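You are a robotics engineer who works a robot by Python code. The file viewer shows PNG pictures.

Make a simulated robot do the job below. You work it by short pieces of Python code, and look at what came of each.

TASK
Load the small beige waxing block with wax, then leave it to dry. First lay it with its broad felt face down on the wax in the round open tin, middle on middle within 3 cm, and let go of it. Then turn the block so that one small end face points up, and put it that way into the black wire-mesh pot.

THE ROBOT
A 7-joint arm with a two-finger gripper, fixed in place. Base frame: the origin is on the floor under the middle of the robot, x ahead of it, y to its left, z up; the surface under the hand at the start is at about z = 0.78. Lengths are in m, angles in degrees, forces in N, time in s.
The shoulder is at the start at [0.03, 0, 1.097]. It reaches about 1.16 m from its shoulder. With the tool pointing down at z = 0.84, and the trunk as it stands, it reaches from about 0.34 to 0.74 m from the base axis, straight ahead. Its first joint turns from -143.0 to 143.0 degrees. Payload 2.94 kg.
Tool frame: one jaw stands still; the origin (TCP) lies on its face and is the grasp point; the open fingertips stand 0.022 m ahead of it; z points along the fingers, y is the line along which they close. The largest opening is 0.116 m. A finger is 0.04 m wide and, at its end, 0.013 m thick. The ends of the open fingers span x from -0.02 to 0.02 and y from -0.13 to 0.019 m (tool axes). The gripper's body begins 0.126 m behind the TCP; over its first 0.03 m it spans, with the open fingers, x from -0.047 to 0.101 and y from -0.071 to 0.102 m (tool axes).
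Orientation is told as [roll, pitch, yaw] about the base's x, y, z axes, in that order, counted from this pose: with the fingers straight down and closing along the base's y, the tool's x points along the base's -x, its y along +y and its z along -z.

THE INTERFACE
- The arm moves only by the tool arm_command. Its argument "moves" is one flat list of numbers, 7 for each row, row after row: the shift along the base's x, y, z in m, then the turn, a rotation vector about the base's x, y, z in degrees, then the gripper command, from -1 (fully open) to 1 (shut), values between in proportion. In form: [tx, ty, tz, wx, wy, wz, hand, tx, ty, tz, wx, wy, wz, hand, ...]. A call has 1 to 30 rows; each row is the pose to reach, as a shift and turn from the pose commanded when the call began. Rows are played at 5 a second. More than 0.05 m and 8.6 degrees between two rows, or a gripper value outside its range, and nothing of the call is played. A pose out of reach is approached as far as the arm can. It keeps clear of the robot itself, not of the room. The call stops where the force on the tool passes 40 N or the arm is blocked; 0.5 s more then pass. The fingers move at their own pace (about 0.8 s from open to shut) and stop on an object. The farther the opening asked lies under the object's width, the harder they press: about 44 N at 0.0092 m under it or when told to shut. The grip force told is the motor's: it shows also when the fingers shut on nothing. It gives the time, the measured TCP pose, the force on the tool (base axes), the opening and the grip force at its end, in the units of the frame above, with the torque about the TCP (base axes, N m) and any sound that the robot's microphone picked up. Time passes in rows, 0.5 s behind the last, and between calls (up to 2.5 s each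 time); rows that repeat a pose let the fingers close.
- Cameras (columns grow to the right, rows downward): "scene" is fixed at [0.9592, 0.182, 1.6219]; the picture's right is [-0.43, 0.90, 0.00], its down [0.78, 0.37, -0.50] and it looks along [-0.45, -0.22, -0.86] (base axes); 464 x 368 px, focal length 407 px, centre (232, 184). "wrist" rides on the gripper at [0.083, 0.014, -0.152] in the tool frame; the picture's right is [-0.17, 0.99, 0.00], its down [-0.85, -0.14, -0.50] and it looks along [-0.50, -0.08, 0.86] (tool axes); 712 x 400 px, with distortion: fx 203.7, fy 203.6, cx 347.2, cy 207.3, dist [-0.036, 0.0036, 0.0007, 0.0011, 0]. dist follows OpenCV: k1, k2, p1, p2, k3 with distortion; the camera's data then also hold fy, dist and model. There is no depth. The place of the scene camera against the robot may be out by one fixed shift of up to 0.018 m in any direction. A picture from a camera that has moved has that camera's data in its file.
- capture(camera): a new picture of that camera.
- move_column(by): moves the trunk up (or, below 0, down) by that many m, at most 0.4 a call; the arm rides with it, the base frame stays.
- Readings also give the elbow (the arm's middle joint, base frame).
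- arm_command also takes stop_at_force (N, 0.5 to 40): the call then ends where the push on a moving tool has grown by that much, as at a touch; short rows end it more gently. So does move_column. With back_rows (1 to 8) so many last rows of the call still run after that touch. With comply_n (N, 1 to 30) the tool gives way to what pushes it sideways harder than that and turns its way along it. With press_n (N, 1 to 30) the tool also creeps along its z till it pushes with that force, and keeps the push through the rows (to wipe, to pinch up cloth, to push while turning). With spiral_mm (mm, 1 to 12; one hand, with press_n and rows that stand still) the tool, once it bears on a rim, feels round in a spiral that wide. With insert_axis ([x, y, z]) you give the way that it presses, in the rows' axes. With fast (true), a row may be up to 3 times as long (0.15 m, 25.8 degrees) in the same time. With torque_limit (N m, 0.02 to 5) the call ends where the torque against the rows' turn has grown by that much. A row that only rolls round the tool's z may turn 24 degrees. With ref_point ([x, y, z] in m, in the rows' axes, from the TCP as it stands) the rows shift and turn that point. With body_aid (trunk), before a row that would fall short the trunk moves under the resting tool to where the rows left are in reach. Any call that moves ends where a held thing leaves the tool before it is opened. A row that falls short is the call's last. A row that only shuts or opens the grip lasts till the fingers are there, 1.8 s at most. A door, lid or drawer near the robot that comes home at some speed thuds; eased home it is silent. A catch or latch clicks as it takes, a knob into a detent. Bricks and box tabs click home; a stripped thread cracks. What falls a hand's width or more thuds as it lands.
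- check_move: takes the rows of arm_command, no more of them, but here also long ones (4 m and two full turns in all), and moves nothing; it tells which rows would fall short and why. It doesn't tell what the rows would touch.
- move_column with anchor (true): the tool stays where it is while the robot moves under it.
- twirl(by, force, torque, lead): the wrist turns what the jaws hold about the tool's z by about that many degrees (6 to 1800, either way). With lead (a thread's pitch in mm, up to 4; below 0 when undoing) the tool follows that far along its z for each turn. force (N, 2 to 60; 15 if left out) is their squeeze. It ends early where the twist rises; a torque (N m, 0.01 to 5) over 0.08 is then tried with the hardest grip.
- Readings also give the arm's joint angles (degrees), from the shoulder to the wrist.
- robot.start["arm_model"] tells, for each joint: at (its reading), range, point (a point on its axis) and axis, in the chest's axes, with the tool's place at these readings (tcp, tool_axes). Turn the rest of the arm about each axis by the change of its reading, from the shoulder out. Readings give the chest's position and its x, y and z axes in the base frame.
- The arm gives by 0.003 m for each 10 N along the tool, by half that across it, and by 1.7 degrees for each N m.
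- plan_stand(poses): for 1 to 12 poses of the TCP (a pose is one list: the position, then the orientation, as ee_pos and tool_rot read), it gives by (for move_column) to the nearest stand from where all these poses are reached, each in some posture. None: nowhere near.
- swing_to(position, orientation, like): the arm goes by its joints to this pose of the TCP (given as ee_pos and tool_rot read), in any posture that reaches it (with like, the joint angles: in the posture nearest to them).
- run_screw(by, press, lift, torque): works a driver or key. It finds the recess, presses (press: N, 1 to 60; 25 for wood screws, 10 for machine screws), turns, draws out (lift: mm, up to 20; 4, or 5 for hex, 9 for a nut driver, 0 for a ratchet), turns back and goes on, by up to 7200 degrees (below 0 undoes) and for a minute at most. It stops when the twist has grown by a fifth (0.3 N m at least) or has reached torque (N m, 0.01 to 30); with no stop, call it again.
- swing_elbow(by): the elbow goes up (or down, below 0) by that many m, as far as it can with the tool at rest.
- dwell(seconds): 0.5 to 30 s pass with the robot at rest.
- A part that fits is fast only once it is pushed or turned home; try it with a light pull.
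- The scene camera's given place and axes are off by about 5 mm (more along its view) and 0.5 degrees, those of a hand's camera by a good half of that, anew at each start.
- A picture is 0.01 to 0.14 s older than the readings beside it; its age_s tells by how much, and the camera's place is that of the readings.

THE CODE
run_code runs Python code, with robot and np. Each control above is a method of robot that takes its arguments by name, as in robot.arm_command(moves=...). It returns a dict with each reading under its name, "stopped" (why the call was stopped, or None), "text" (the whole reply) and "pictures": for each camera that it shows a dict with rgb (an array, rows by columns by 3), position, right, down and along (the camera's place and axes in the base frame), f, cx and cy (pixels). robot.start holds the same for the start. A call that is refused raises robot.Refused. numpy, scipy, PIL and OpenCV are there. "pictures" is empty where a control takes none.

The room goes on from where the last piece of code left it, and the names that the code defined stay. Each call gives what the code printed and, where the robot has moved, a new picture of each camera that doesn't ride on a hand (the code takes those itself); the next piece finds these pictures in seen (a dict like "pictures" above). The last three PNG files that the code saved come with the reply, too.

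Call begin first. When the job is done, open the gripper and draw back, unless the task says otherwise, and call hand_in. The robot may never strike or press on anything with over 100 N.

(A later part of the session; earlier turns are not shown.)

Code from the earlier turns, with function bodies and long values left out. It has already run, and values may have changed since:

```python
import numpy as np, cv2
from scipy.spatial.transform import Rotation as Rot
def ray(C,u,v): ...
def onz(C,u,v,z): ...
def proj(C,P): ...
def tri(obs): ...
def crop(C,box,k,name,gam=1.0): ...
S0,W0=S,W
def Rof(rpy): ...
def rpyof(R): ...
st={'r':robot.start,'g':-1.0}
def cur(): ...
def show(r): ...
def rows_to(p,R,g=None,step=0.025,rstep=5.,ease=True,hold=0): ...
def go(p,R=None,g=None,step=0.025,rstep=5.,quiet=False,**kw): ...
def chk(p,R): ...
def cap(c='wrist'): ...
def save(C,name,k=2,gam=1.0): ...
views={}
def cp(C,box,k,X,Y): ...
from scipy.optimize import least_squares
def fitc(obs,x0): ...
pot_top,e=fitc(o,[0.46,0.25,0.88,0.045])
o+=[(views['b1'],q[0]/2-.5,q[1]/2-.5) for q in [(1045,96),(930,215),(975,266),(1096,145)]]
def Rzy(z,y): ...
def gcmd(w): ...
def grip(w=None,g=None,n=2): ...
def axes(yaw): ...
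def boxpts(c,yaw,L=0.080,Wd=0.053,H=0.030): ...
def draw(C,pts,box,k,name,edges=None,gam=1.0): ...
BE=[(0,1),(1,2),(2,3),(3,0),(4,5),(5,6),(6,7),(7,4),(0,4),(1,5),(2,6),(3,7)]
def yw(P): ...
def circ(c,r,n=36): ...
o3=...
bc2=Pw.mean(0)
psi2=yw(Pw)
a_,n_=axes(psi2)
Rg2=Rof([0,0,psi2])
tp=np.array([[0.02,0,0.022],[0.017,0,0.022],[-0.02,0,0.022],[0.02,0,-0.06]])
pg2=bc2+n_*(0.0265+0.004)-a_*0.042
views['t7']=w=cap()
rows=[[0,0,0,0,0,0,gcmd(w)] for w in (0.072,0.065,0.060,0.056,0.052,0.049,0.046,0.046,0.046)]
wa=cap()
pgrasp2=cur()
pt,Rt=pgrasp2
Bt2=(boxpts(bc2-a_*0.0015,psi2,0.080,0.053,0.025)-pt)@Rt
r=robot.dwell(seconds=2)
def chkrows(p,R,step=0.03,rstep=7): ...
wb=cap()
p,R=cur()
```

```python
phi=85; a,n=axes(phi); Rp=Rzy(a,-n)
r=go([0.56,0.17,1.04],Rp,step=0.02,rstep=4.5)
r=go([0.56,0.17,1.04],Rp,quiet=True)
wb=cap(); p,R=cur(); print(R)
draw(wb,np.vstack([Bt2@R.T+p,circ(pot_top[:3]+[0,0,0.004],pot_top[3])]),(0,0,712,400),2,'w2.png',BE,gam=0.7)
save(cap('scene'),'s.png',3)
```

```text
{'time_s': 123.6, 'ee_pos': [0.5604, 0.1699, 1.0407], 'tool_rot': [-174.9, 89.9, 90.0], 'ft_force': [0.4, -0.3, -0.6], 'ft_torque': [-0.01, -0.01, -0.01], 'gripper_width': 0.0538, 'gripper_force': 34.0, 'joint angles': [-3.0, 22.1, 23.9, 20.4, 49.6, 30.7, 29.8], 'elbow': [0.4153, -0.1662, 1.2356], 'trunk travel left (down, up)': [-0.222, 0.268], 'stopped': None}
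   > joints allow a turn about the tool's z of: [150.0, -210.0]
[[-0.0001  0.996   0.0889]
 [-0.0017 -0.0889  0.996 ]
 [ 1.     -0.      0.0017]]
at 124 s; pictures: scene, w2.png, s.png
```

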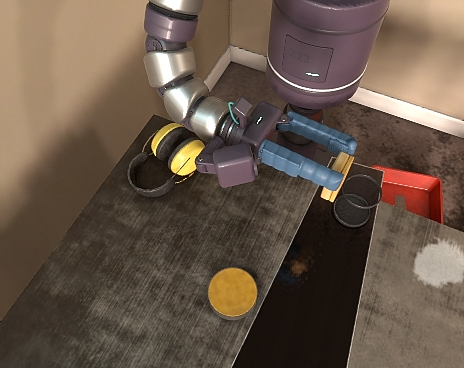

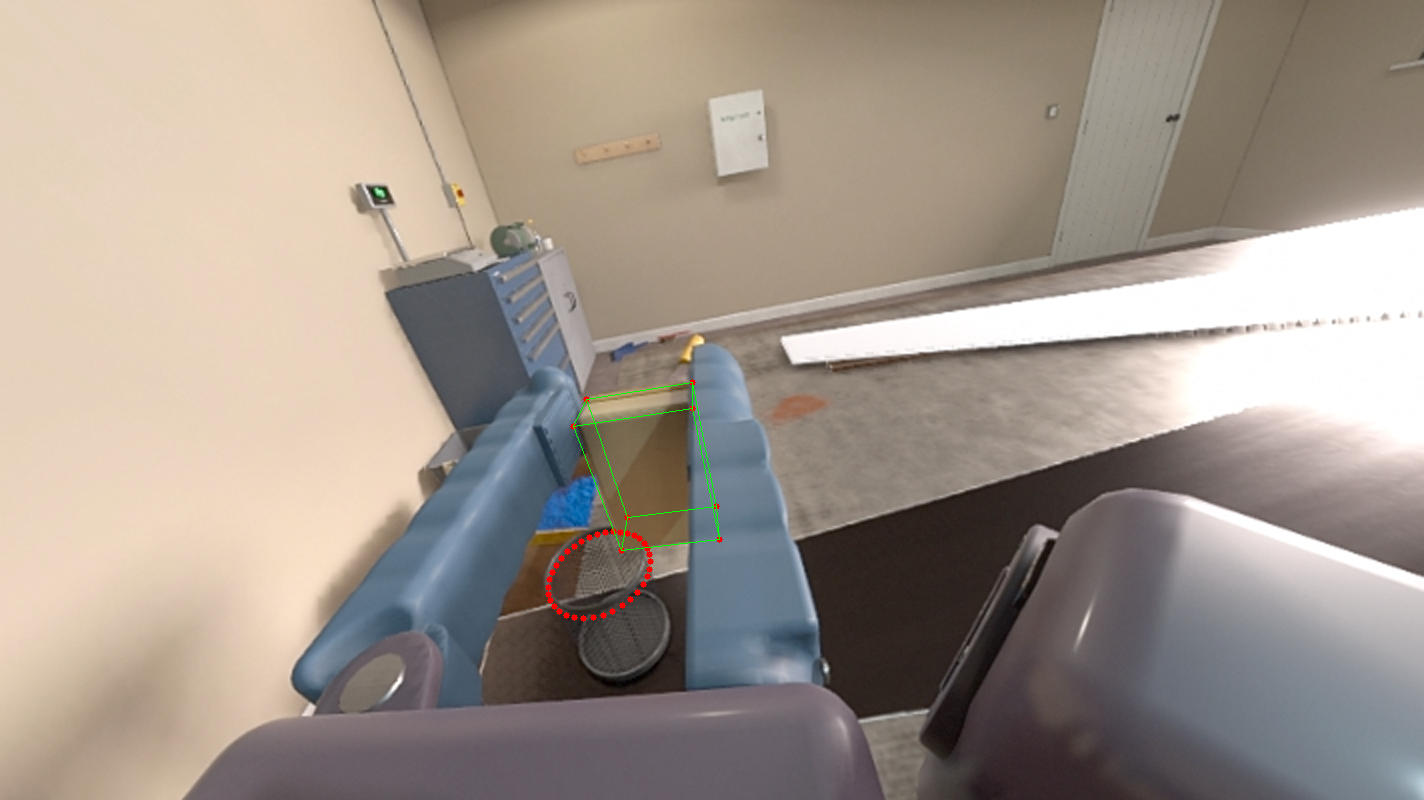

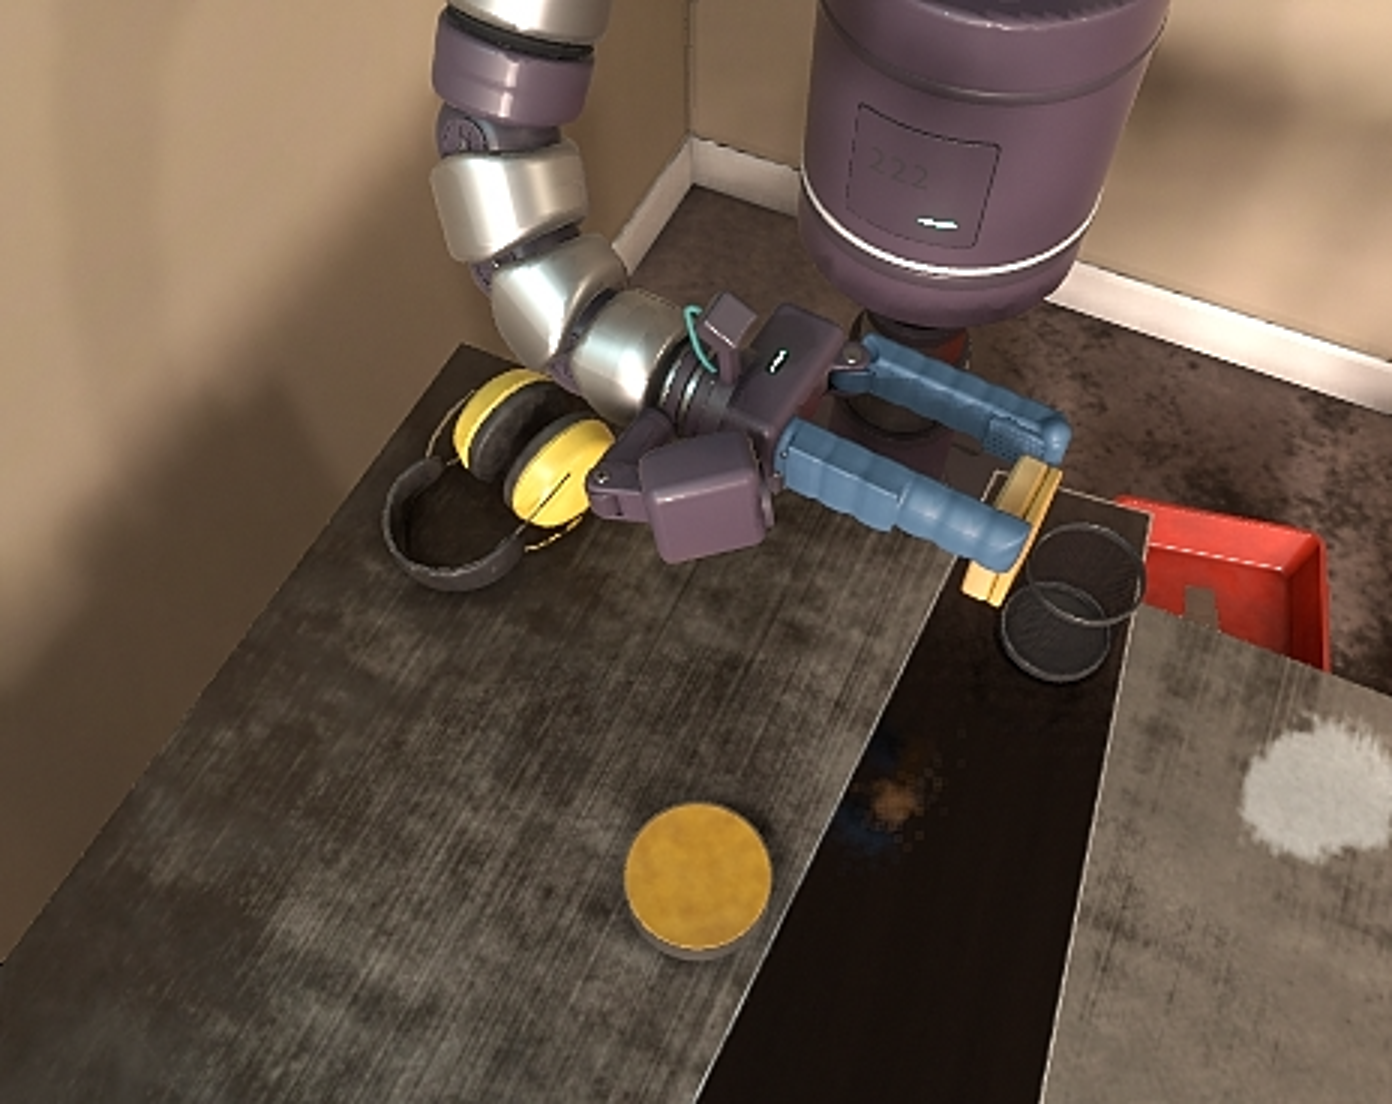

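```python
print('cup',tri([(S0,187,157),(W0,570/2,182/2),(views['p2'],308/2,312/2)]))
phi=75; a,n=axes(phi); Rp=Rzy(a,-n)
cb2=np.array([-0.041,-0.027,0.013])
def potpose(c,z,R=None):
    R=Rp if R is None else R
    q=np.array([c[0],c[1],0])-R@np.array([0,cb2[1],cb2[2]]); q[2]=z; return q
q=potpose(pot_top,0.895); print(q,q-0.263*a)
print(chkrows(potpose(pot_top,0.99),Rp)); print(chk(q,Rp))
views['p3']=wb
r=go(potpose(pot_top,0.99),Rp,step=0.015,rstep=3)
views['p4']=wb=cap(); p,R=cur()
draw(wb,np.vstack([Bt2@R.T+p,circ(pot_top[:3]+[0,0,0.004],pot_top[3])]),(250,170,410,350),6,'w2.png',BE,gam=0.7)
crop(cap('scene'),(300,110,420,250),7,'s.png',0.7)
```

```text
cup (array([ 0.5103, -0.1498,  0.8138]), [0.0044, 0.0058, 0.006])
[0.4848 0.2226 0.895 ] [ 0.4167 -0.0315  0.895 ]
every row is in reach
every row is in reach
{'time_s': 126.7, 'ee_pos': [0.484, 0.2225, 0.9894], 'tool_rot': [66.6, 89.8, -38.0], 'ft_force': [-0.6, -0.9, -0.4], 'ft_torque': [0.03, -0.01, 0.01], 'gripper_width': 0.0538, 'gripper_force': 34.4, 'joint angles': [0.3, 21.9, 30.6, 28.7, 46.6, 22.0, 5.5], 'elbow': [0.3574, -0.1846, 1.1838], 'trunk travel left (down, up)': [-0.222, 0.268], 'stopped': None}
   > joints allow a turn about the tool's z of: [170.0, -180.0]
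at 127 s; pictures: scene, w2.png, s.png
```

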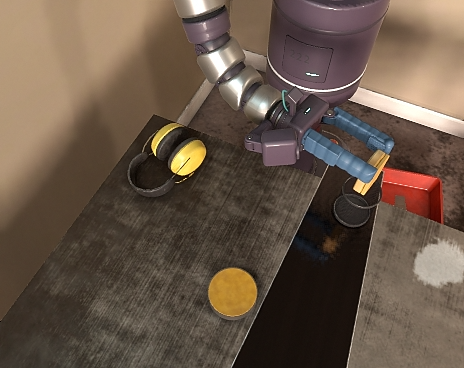

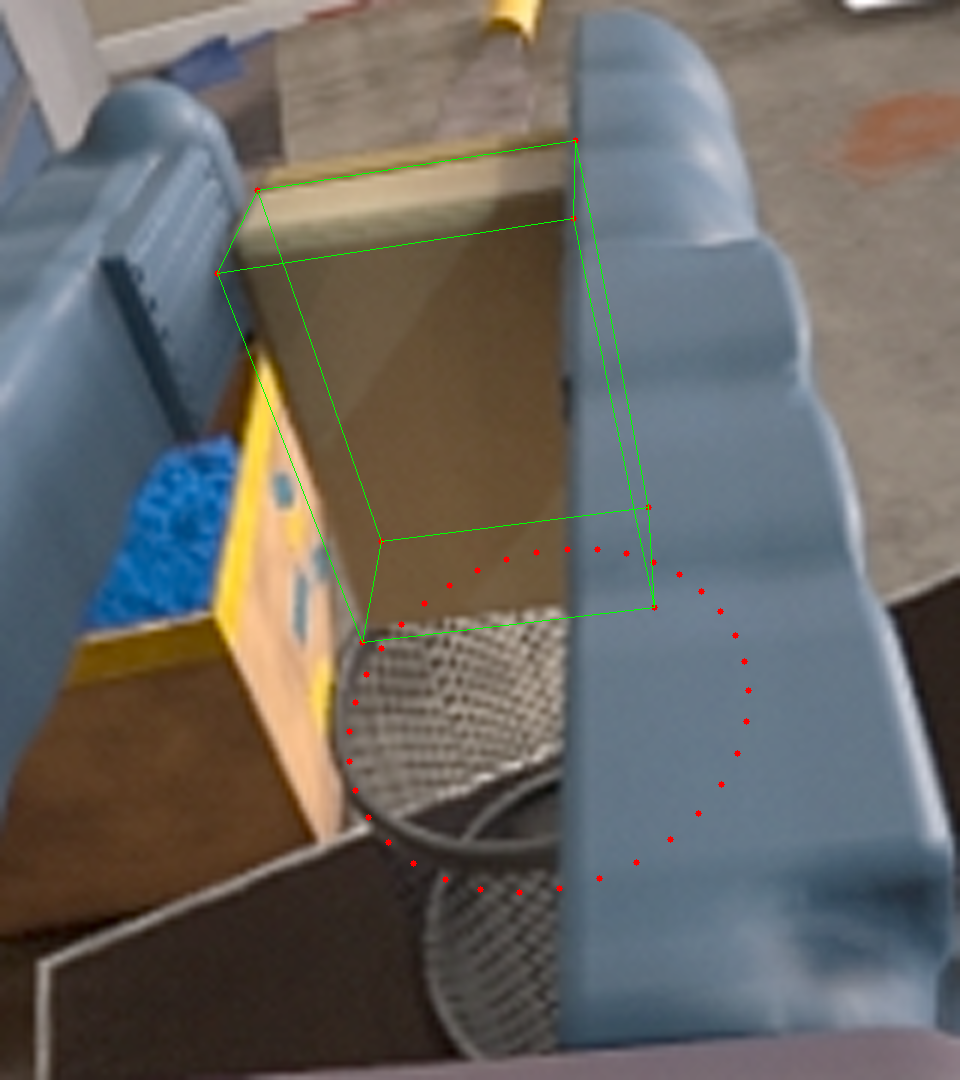

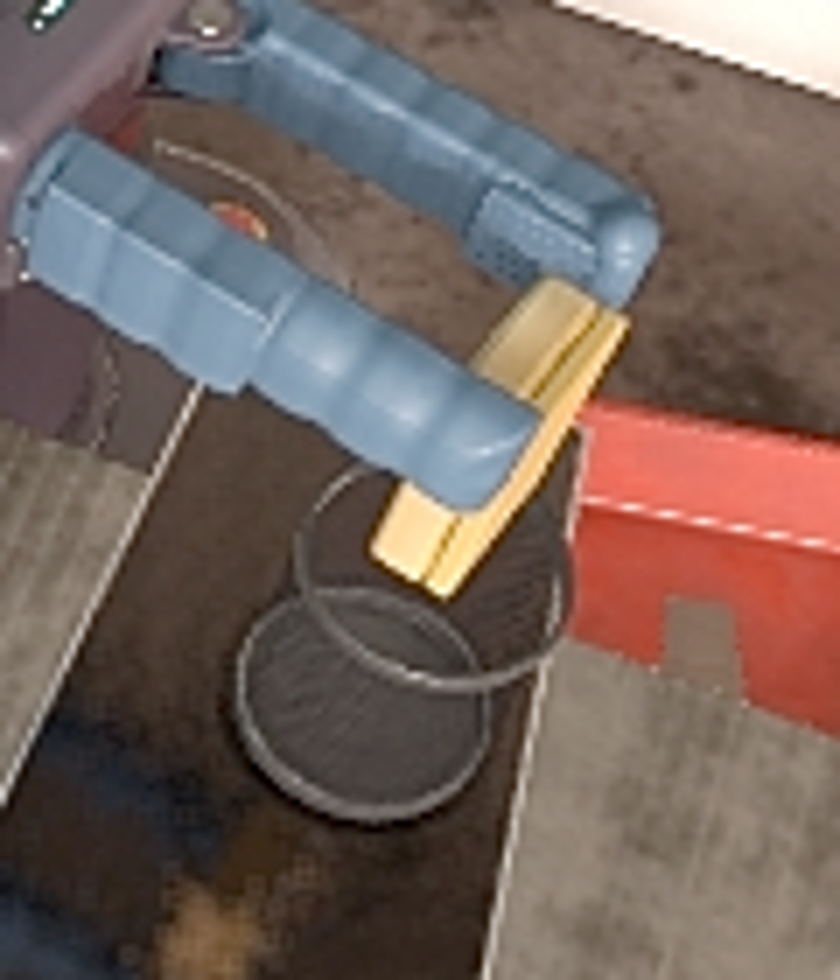

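```python
crop(views['p3'],(265,255,345,350),10,'w1.png',0.6); crop(views['p4'],(295,260,355,355),10,'w2.png',0.6)
views['s4']=cap('scene'); views['pose4']=cur()
crop(S0,(325,165,395,235),12,'s.png',0.6)
```

```text
at 127 s; pictures: w1.png, w2.png, s.png
```

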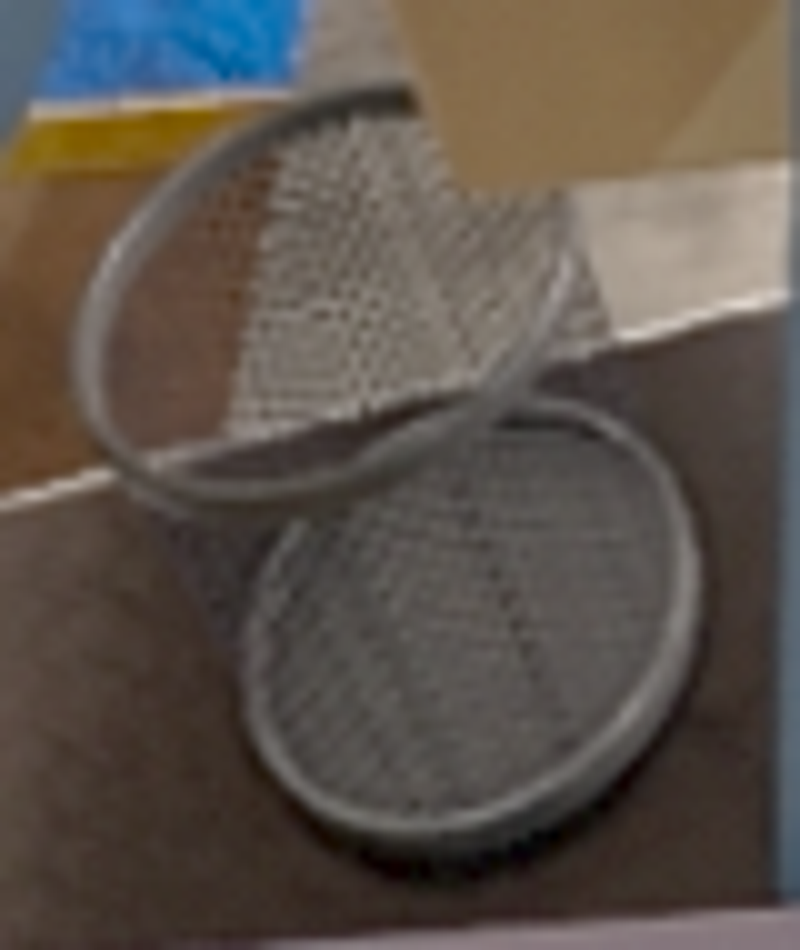

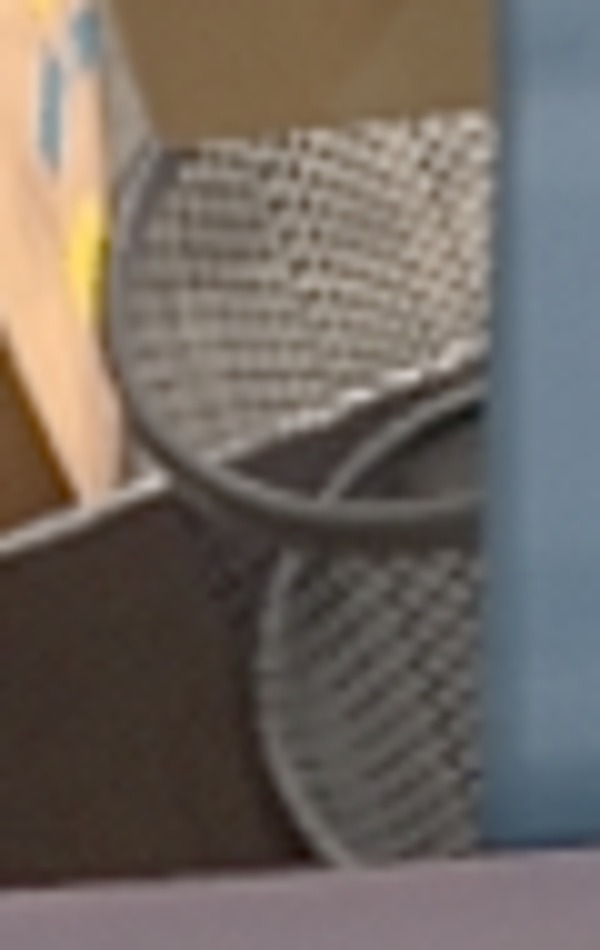

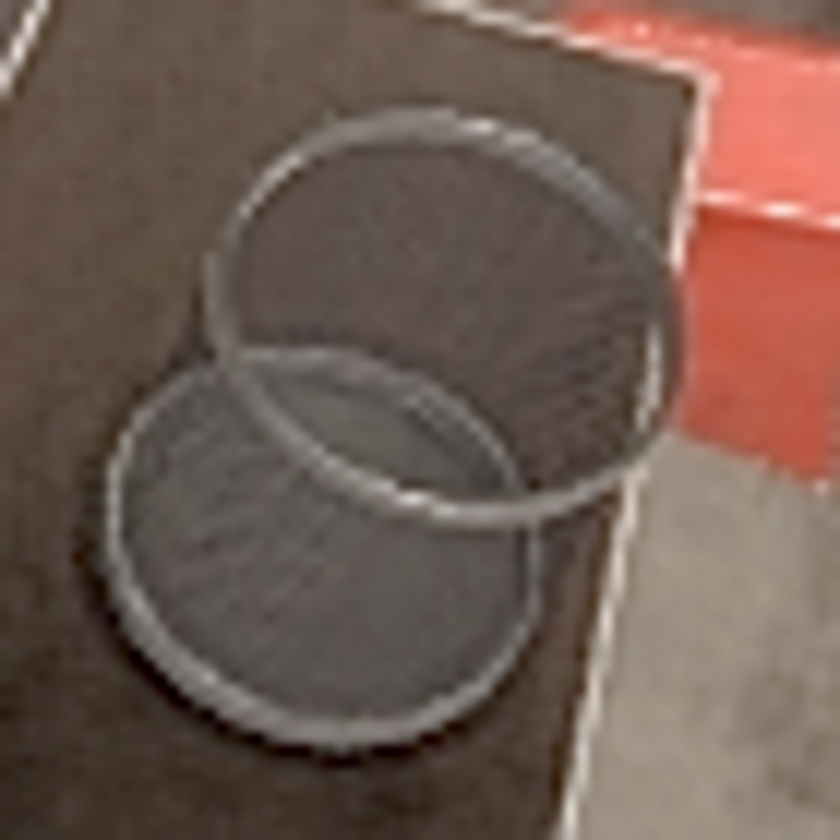

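```python
top=[cp(views['p1'],(240,75),10,*q) for q in [(380,130),(230,180),(118,410),(165,610),(300,742),(470,785),(625,738),(738,520),(705,330),(590,190)]]
top+=[cp(views['p2'],(355,110),10,*q) for q in [(500,205),(320,260),(172,520),(230,700),(430,775),(640,680),(757,450),(690,275)]]
top+=[cp(views['p3'],(265,255),10,*q) for q in [(380,90),(240,130),(120,250),(85,370),(140,470),(250,492),(380,460),(500,375),(565,265)]]
top+=[cp(views['p4'],(295,260),10,*q) for q in [(150,160),(117,290),(140,410),(210,475),(330,512),(460,508)]]
top+=[cp(S0,(325,165),12,*q) for q in [(420,122),(280,172),(213,290),(270,425),(410,500),(520,510),(640,455),(678,350),(600,195)]]
bot=[cp(views['p1'],(240,75),10,*q) for q in [(560,130),(400,190),(330,380),(400,565),(590,653),(780,555),(815,410),(740,215)]]
bot+=[cp(views['p2'],(355,110),10,*q) for q in [(370,108),(200,180),(118,370),(210,545),(330,580),(490,515),(583,330),(500,150)]]
bot+=[cp(views['p3'],(265,255),10,*q) for q in [(550,405),(650,465),(688,580),(630,715),(520,800),(400,828),(290,780),(252,670),(290,535)]]
bot+=[cp(views['p4'],(295,260),10,*q) for q in [(470,390),(370,445),(280,580),(265,690),(340,850)]]
bot+=[cp(S0,(325,165),12,*q) for q in [(320,355),(150,400),(113,510),(180,660),(340,730),(480,675),(537,560),(460,410)]]
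tino=o+o3+[cp(views['t6'],(230,120),6,*q) for q in [(330,480),(350,385),(370,610),(435,667),(690,308),(560,280)]]
tino+=[(S0,q[0]/3-.5,q[1]/3-.5) for q in [(698,803),(626,875),(698,951),(773,877)]]
def adj(C,d):
    M=np.stack([C['right'],C['down'],C['along']],1); M2=M@Rot.from_rotvec(d[3:]).as_matrix()
    D=dict(C); D['position']=np.array(C['position'])+M@d[:3]; D['right'],D['down'],D['along']=M2.T; return D
def A(C,x): return adj(C,x[:6] if 'dist' in C else x[6:12])
s4=views['s4']; p4,R4=views['pose4']
# scene sightings of the held block: felt-face corners (tool frame)
held=[(cp(s4,(300,110),7,447,598),np.array([-0.081,-0.0005,0.0255])),(cp(s4,(300,110),7,628,316),np.array([-0.001,-0.0535,0.0255]))]
def f(x):
    r=[]
    for obs,c in ((top,[x[12],x[13],x[14],x[15]]),(bot,[x[12],x[13],x[16],x[17]]),(tino,[x[18],x[19],0.807,x[20]])):
        for C,u,v in obs: r.append((np.linalg.norm(onz(A(C,x),u,v,c[2])[:2]-np.array(c[:2]))-c[3])/0.001)
    for (C,u,v),q in held: r+=list((proj(A(C,x),R4@q+p4)[0]-[u,v])/1.0)
    r+=list(x[:3]/0.002)+list(x[3:6]/0.005)+list(x[6:9]/0.012)+list(x[9:12]/0.009)
    return np.array(r)
x0=np.r_[np.zeros(12),0.462,0.242,0.873,0.04,0.787,0.04,0.752,0.078,0.05]
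res=least_squares(f,x0,x_scale=0.001); X=res.x
print('wrist',X[:6]);print('scene',X[6:12]);print('pot',X[12:18]);print('tin',X[18:]);print(np.sqrt(np.mean(res.fun**2)),np.abs(res.fun).max())
print('sd',np.sqrt(np.diag(np.linalg.inv(res.jac.T@res.jac)))[12:18])
potc=X[12:15]
draw(A(s4,X),np.vstack([Bt2@R4.T+p4,circ(potc,X[15]),circ(np.r_[potc[:2],X[16]],X[17])]),(300,110,420,250),7,'s.png',BE,0.7)
draw(A(views['p4'],X),np.vstack([Bt2@R4.T+p4,circ(potc,X[15]),circ(np.r_[potc[:2],X[16]],X[17])]),(250,170,410,350),6,'w2.png',BE,0.7)
```

```text
wrist [ 0.0014 -0.0001 -0.0031 -0.0031  0.0049  0.0042]
scene [-0.0006 -0.0097 -0.0022 -0.0043 -0.0005  0.0091]
pot [0.4604 0.2456 0.8748 0.0397 0.7863 0.0406]
tin [0.7522 0.081  0.0502]
0.8160975292355831 2.4404346994170227
sd [0.0005 0.0006 0.0007 0.0002 0.001  0.0002]
at 127 s; pictures: s.png, w2.png
```

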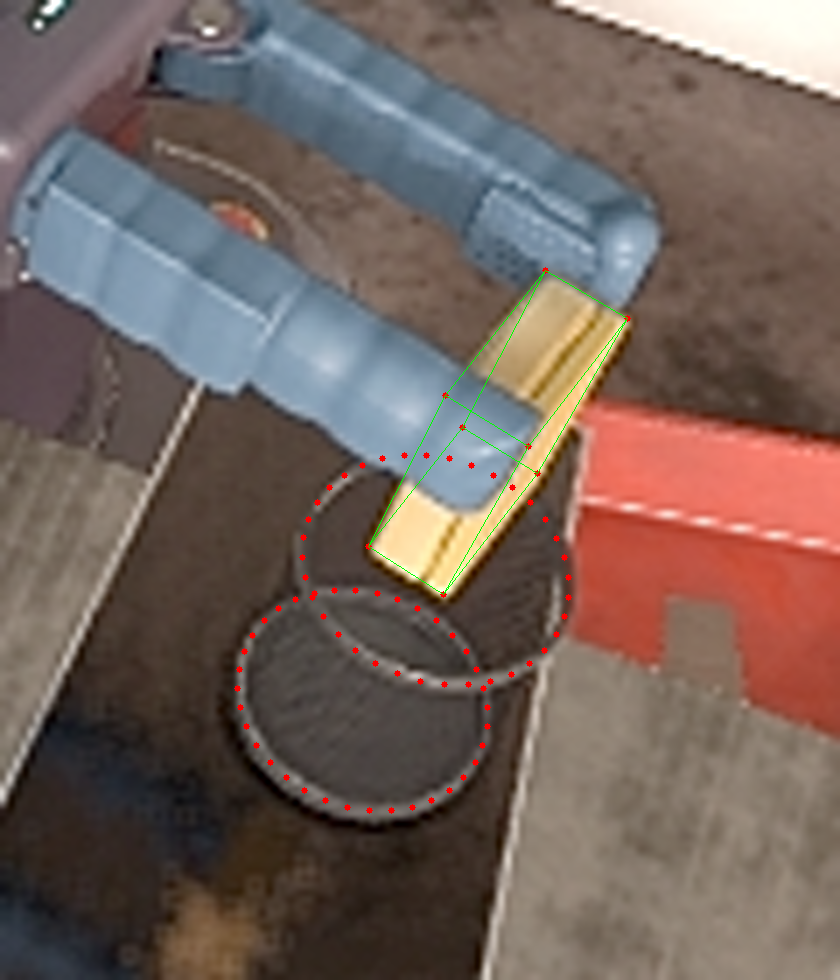

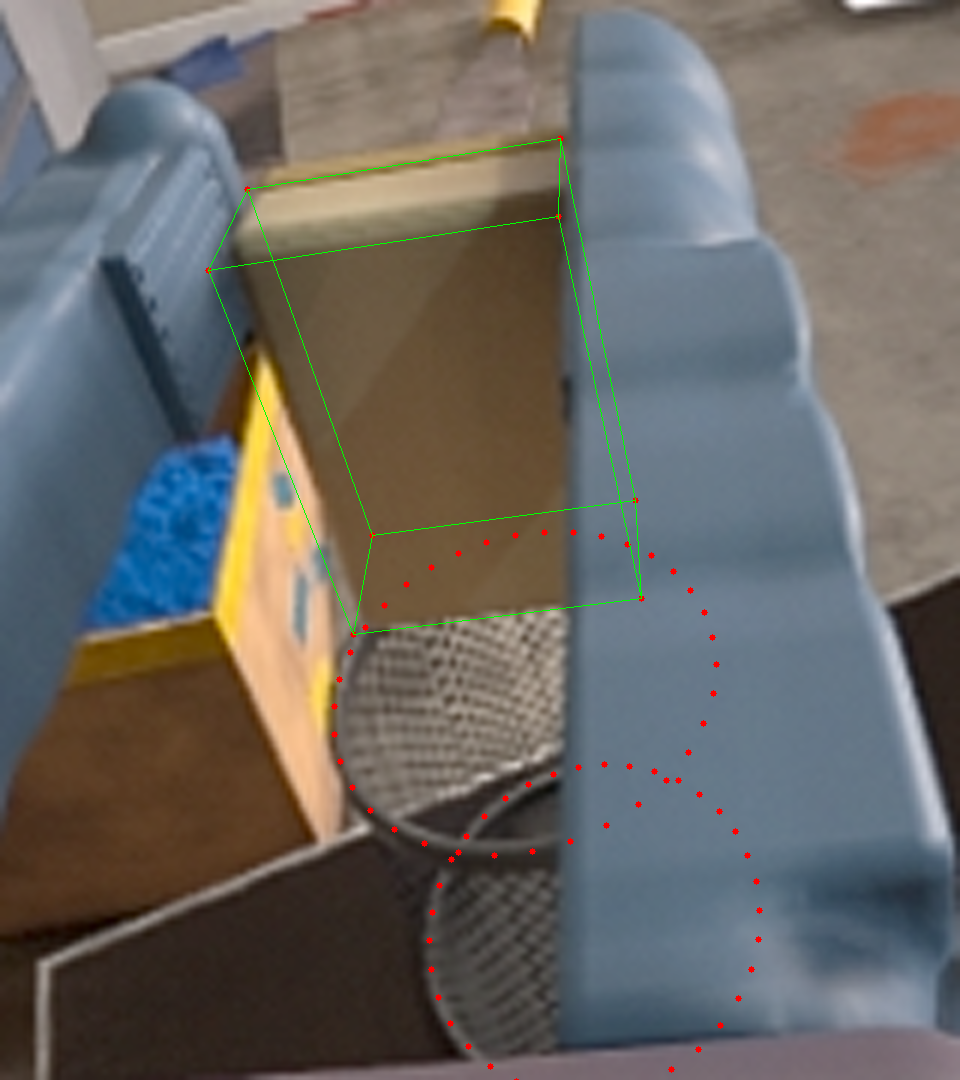

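```python
q=potpose(potc,0.965); 
go(q,Rp,step=0.008,quiet=True); r=go(q,Rp)
q[2]=0.915
r=go(q,Rp,step=0.003,stop_at_force=2)
def look(tag):
    views['w'+tag]=w=cap(); views['s'+tag]=s=cap('scene'); p,R=cur()
    pts=np.vstack([Bt2@R.T+p,circ(potc,X[15]),circ(np.r_[potc[:2],X[16]],X[17])])
    draw(A(s,X),pts,(300,130,410,250),8,'s.png',BE,0.7); draw(A(w,X),pts,(250,160,410,330),6,'w2.png',BE,0.7)
    print('block middle - pot middle',(R@cb2+p-potc)[:2],'block bottom z',(Bt2@R.T+p)[:,2].min())
look('5')
```

```text
{'time_s': 128.9, 'ee_pos': [0.4827, 0.2251, 0.9653], 'tool_rot': [-155.7, 89.6, 99.1], 'ft_force': [-0.1, 0.4, -1.5], 'ft_torque': [0.0, 0.0, -0.03], 'gripper_width': 0.0538, 'gripper_force': 34.0, 'joint angles': [-0.3, 23.6, 28.5, 28.2, 51.5, 23.5, 1.0], 'elbow': [0.3726, -0.1745, 1.1636], 'trunk travel left (down, up)': [-0.222, 0.268], 'stopped': None}
   > joints allow a turn about the tool's z of: [180.0, -180.0]
{'time_s': 134.2, 'ee_pos': [0.4827, 0.2269, 0.915], 'tool_rot': [62.4, 90.0, -42.5], 'ft_force': [0.1, -0.5, -1.3], 'ft_torque': [-0.03, -0.04, 0.02], 'gripper_width': 0.0538, 'gripper_force': 34.2, 'joint angles': [-6.2, 26.3, 29.3, 26.0, 53.9, 25.8, -1.3], 'elbow': [0.3847, -0.1564, 1.1299], 'trunk travel left (down, up)': [-0.222, 0.268], 'stopped': None}
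   > joints allow a turn about the tool's z of: [180.0, -170.0]
block middle - pot middle [-0.0004  0.0008] block bottom z 0.8346460600340098
at 134 s; pictures: scene, s.png, w2.png
```

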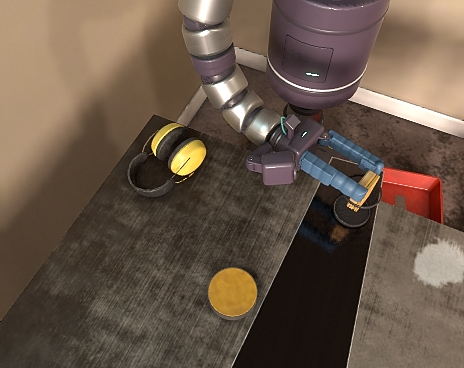

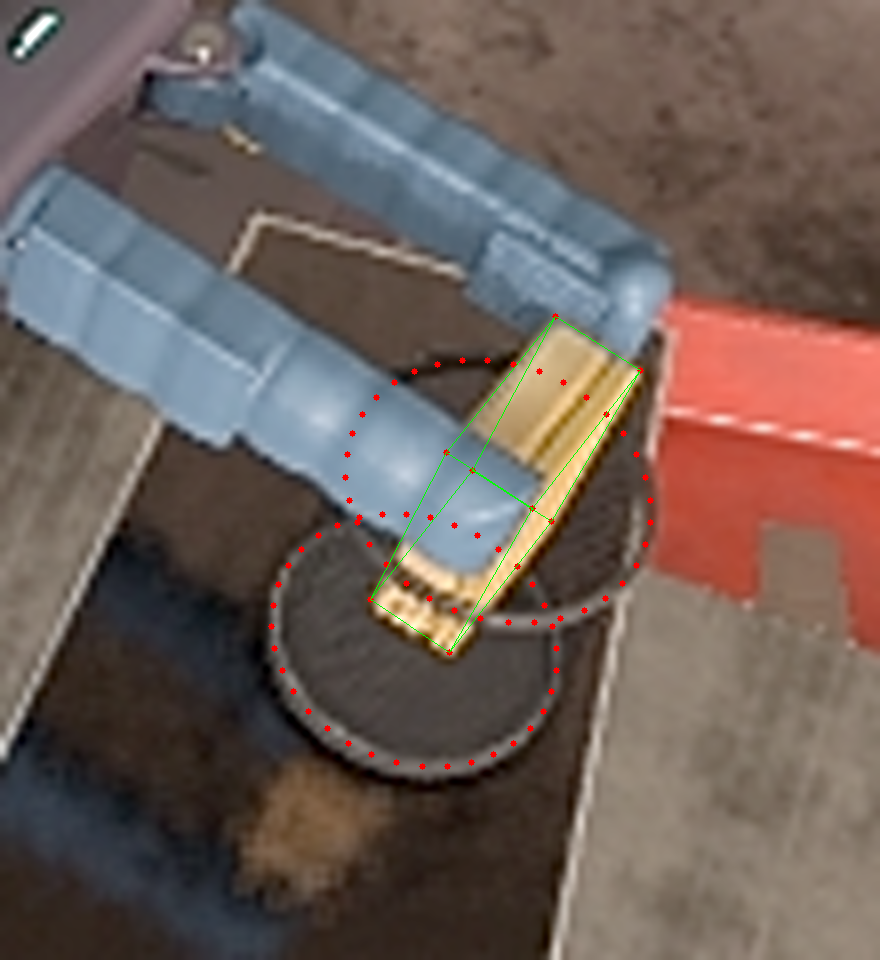

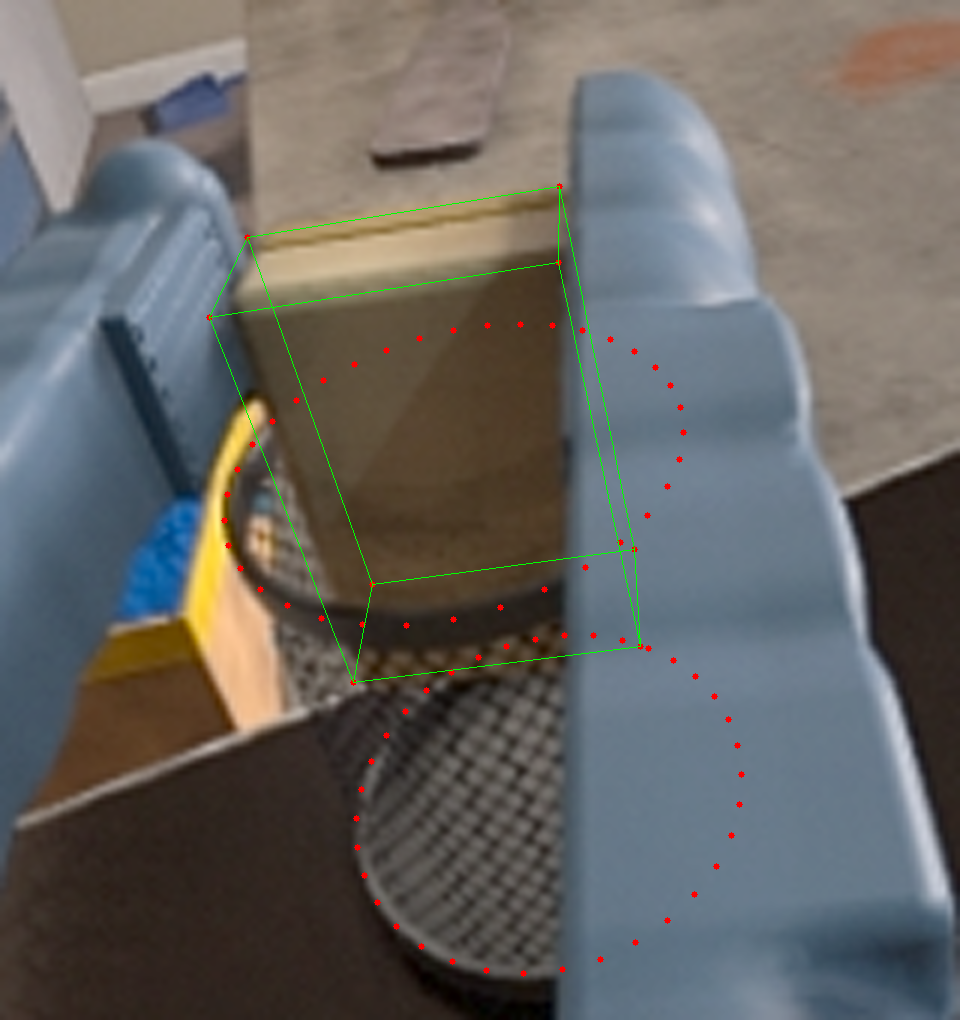

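```python
q=potpose(potc,0.905)
go(q,Rp,step=0.003,stop_at_force=2,quiet=True)
q[2]=0.891
r=go(q,Rp,step=0.0008,stop_at_force=1.8)
r=robot.dwell(seconds=1); st['r']=r; show(r)
look('6')
```

```text
{'time_s': 140.5, 'ee_pos': [0.4831, 0.2237, 0.8965], 'tool_rot': [52.3, 89.9, -52.8], 'ft_force': [-0.5, -0.9, -0.4], 'ft_torque': [-0.03, -0.02, -0.01], 'gripper_width': 0.0538, 'gripper_force': 33.9, 'joint angles': [-8.2, 27.5, 29.3, 25.0, 55.2, 27.0, -1.5], 'elbow': [0.3887, -0.1491, 1.1111], 'trunk travel left (down, up)': [-0.222, 0.268], 'stopped': "stopped in row 20: the force on the tool changed by as much as was asked; the commanded pose now lies on the row's line, as far along as the tool got"}
   > joints allow a turn about the tool's z of: [180.0, -170.0]
   > stopped in row 20: the force on the tool changed by as much as was asked; the commanded pose now lies on the row's line, as far along as the tool got
{'time_s': 141.5, 'ee_pos': [0.4833, 0.2239, 0.8964], 'tool_rot': [55.5, 90.0, -49.6], 'ft_force': [0.8, -0.4, -0.1], 'ft_torque': [0.01, -0.02, 0.02], 'gripper_width': 0.0538, 'gripper_force': 34.2, 'joint angles': [-8.4, 27.5, 29.3, 25.0, 55.4, 27.1, -1.5], 'elbow': [0.386, -0.1457, 1.1097], 'trunk travel left (down, up)': [-0.222, 0.268], 'stopped': None}
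   > mean force: [-0.07, -0.22, -0.21]
block middle - pot middle [ 0.0002 -0.0021] block bottom z 0.8160460600340097
at 142 s; pictures: scene, s.png, w2.png
```

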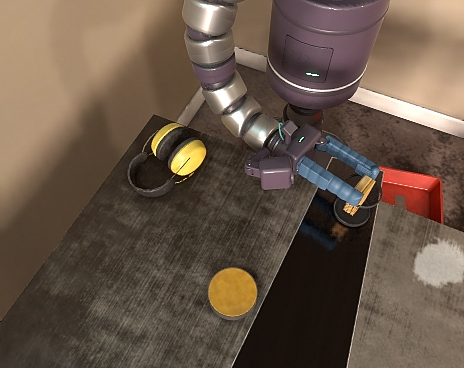

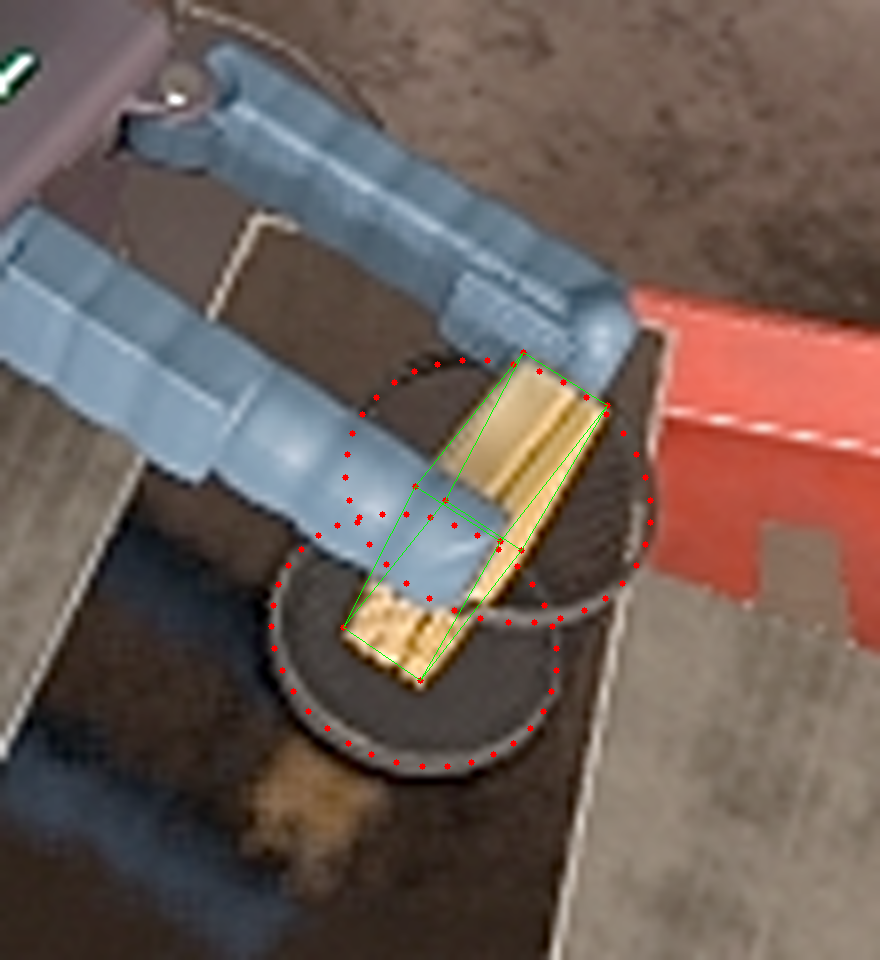

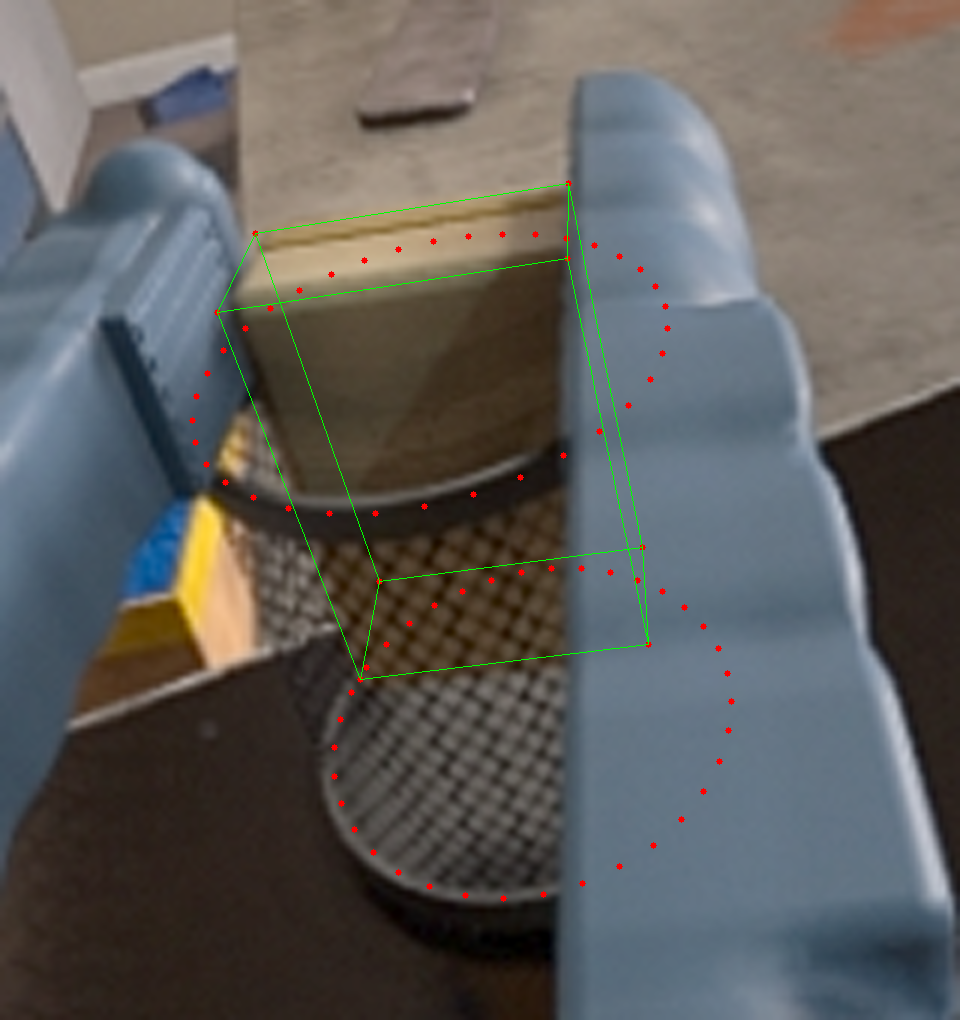

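```python
r=robot.arm_command(moves=[0,0,0.0015,0,0,0,st['g']]*4); st['r']=r; show(r)
st['g']=gcmd(0.068)
r=robot.arm_command(moves=[0,0,0,0,0,0,st['g']]*6); st['r']=r; show(r)
look('7')
```

```text
{'time_s': 142.4, 'ee_pos': [0.4828, 0.2231, 0.8976], 'tool_rot': [54.9, 89.7, -50.2], 'ft_force': [0.4, 0.6, -0.8], 'ft_torque': [-0.01, -0.03, -0.01], 'gripper_width': 0.0538, 'gripper_force': 34.4, 'joint angles': [-8.1, 27.4, 29.4, 25.0, 55.2, 27.0, -1.4], 'elbow': [0.3859, -0.1494, 1.1146], 'trunk travel left (down, up)': [-0.222, 0.268], 'stopped': None}
   > mean force: [0.36, -0.15, -0.52]
   > joints allow a turn about the tool's z of: [180.0, -170.0]
{'time_s': 144.0, 'ee_pos': [0.4824, 0.2227, 0.8978], 'tool_rot': [38.3, 89.9, -66.8], 'ft_force': [-0.3, 0.3, 0.1], 'ft_torque': [0.02, 0.04, -0.01], 'gripper_width': 0.0675, 'gripper_force': 0.1, 'joint angles': [-8.0, 27.4, 29.4, 25.1, 55.0, 27.0, -1.4], 'elbow': [0.3869, -0.1487, 1.114], 'trunk travel left (down, up)': [-0.222, 0.268], 'stopped': None}
   > mean force: [0.01, -0.13, -0.03]
   > joints allow a turn about the tool's z of: [180.0, -170.0]
block middle - pot middle [-0.0006 -0.0034] block bottom z 0.8173875964552175
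at 144 s; pictures: scene, s.png, w2.png
```

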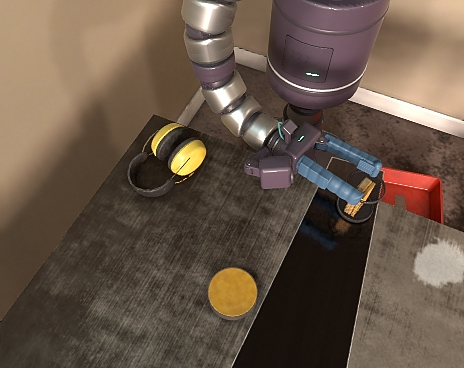

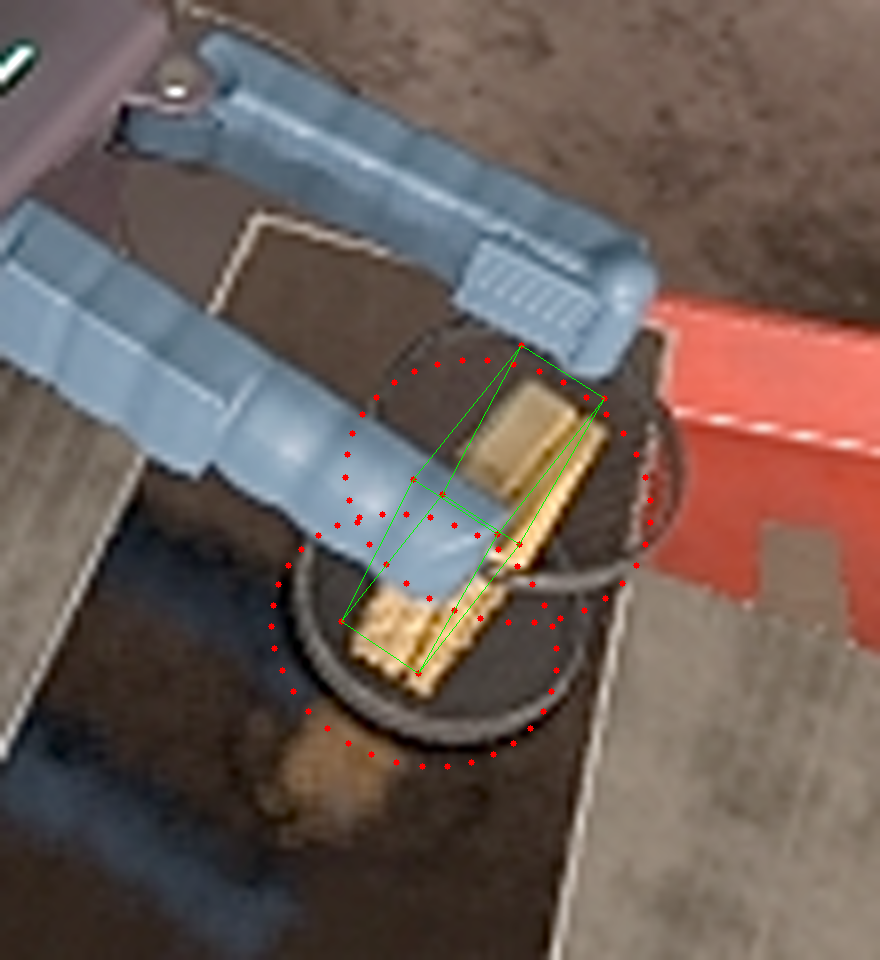

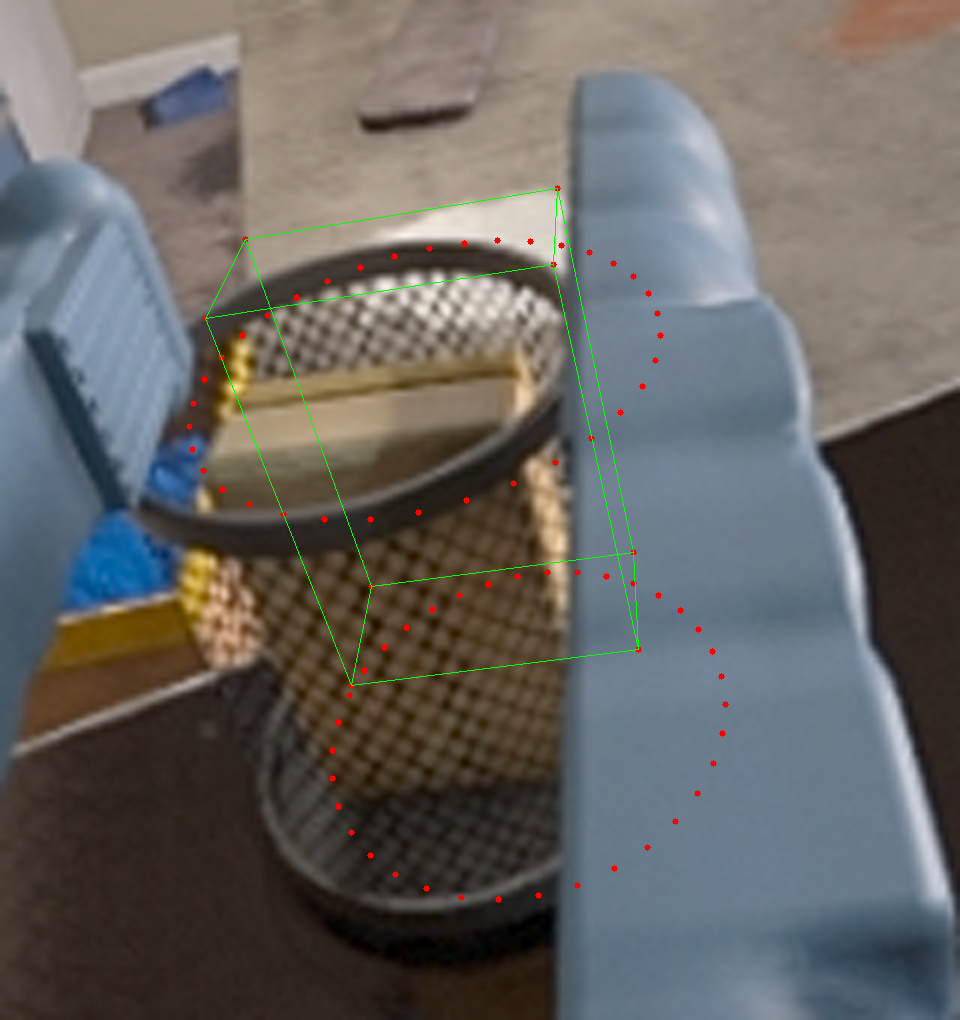

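```python
p,R=cur()
r=go(p+R[:,1]*0.002+[0,0,0.015],Rp,step=0.002,stop_at_force=3)
r=go(p+R[:,1]*0.002+[0,0,0.07],Rp,step=0.012,quiet=True)
grip(g=-1.0,n=3)
r=go(p+R[:,1]*0.025-R[:,2]*0.03+[0,0,0.11],Rp,step=0.015)
views['f1']=w=cap(); views['fs1']=s=cap('scene')
crop(w,(230,200,370,360),6,'w2.png',0.7); crop(s,(320,150,410,240),10,'s.png',0.7)
```

```text
{'time_s': 146.9, 'ee_pos': [0.484, 0.2224, 0.9104], 'tool_rot': [46.0, 90.0, -59.1], 'ft_force': [0.0, 0.5, -0.2], 'ft_torque': [-0.03, 0.01, -0.02], 'gripper_width': 0.0675, 'gripper_force': 0.1, 'joint angles': [-6.5, 26.5, 29.5, 25.7, 53.7, 26.2, -0.7], 'elbow': [0.3835, -0.1563, 1.1228], 'trunk travel left (down, up)': [-0.222, 0.268], 'stopped': None}
   > joints allow a turn about the tool's z of: [180.0, -170.0]
{'time_s': 152.6, 'ee_pos': [0.4988, 0.1873, 1.0078], 'tool_rot': [102.4, 89.8, -2.6], 'ft_force': [-0.1, -0.5, 0.4], 'ft_torque': [0.0, 0.02, 0.0], 'gripper_width': 0.1158, 'gripper_force': 0.1, 'joint angles': [5.9, 21.2, 27.0, 28.1, 47.4, 23.4, 9.4], 'elbow': [0.3599, -0.2082, 1.2033], 'trunk travel left (down, up)': [-0.222, 0.268], 'stopped': None}
   > joints allow a turn about the tool's z of: [170.0, -190.0]
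at 153 s; pictures: scene, w2.png, s.png
```

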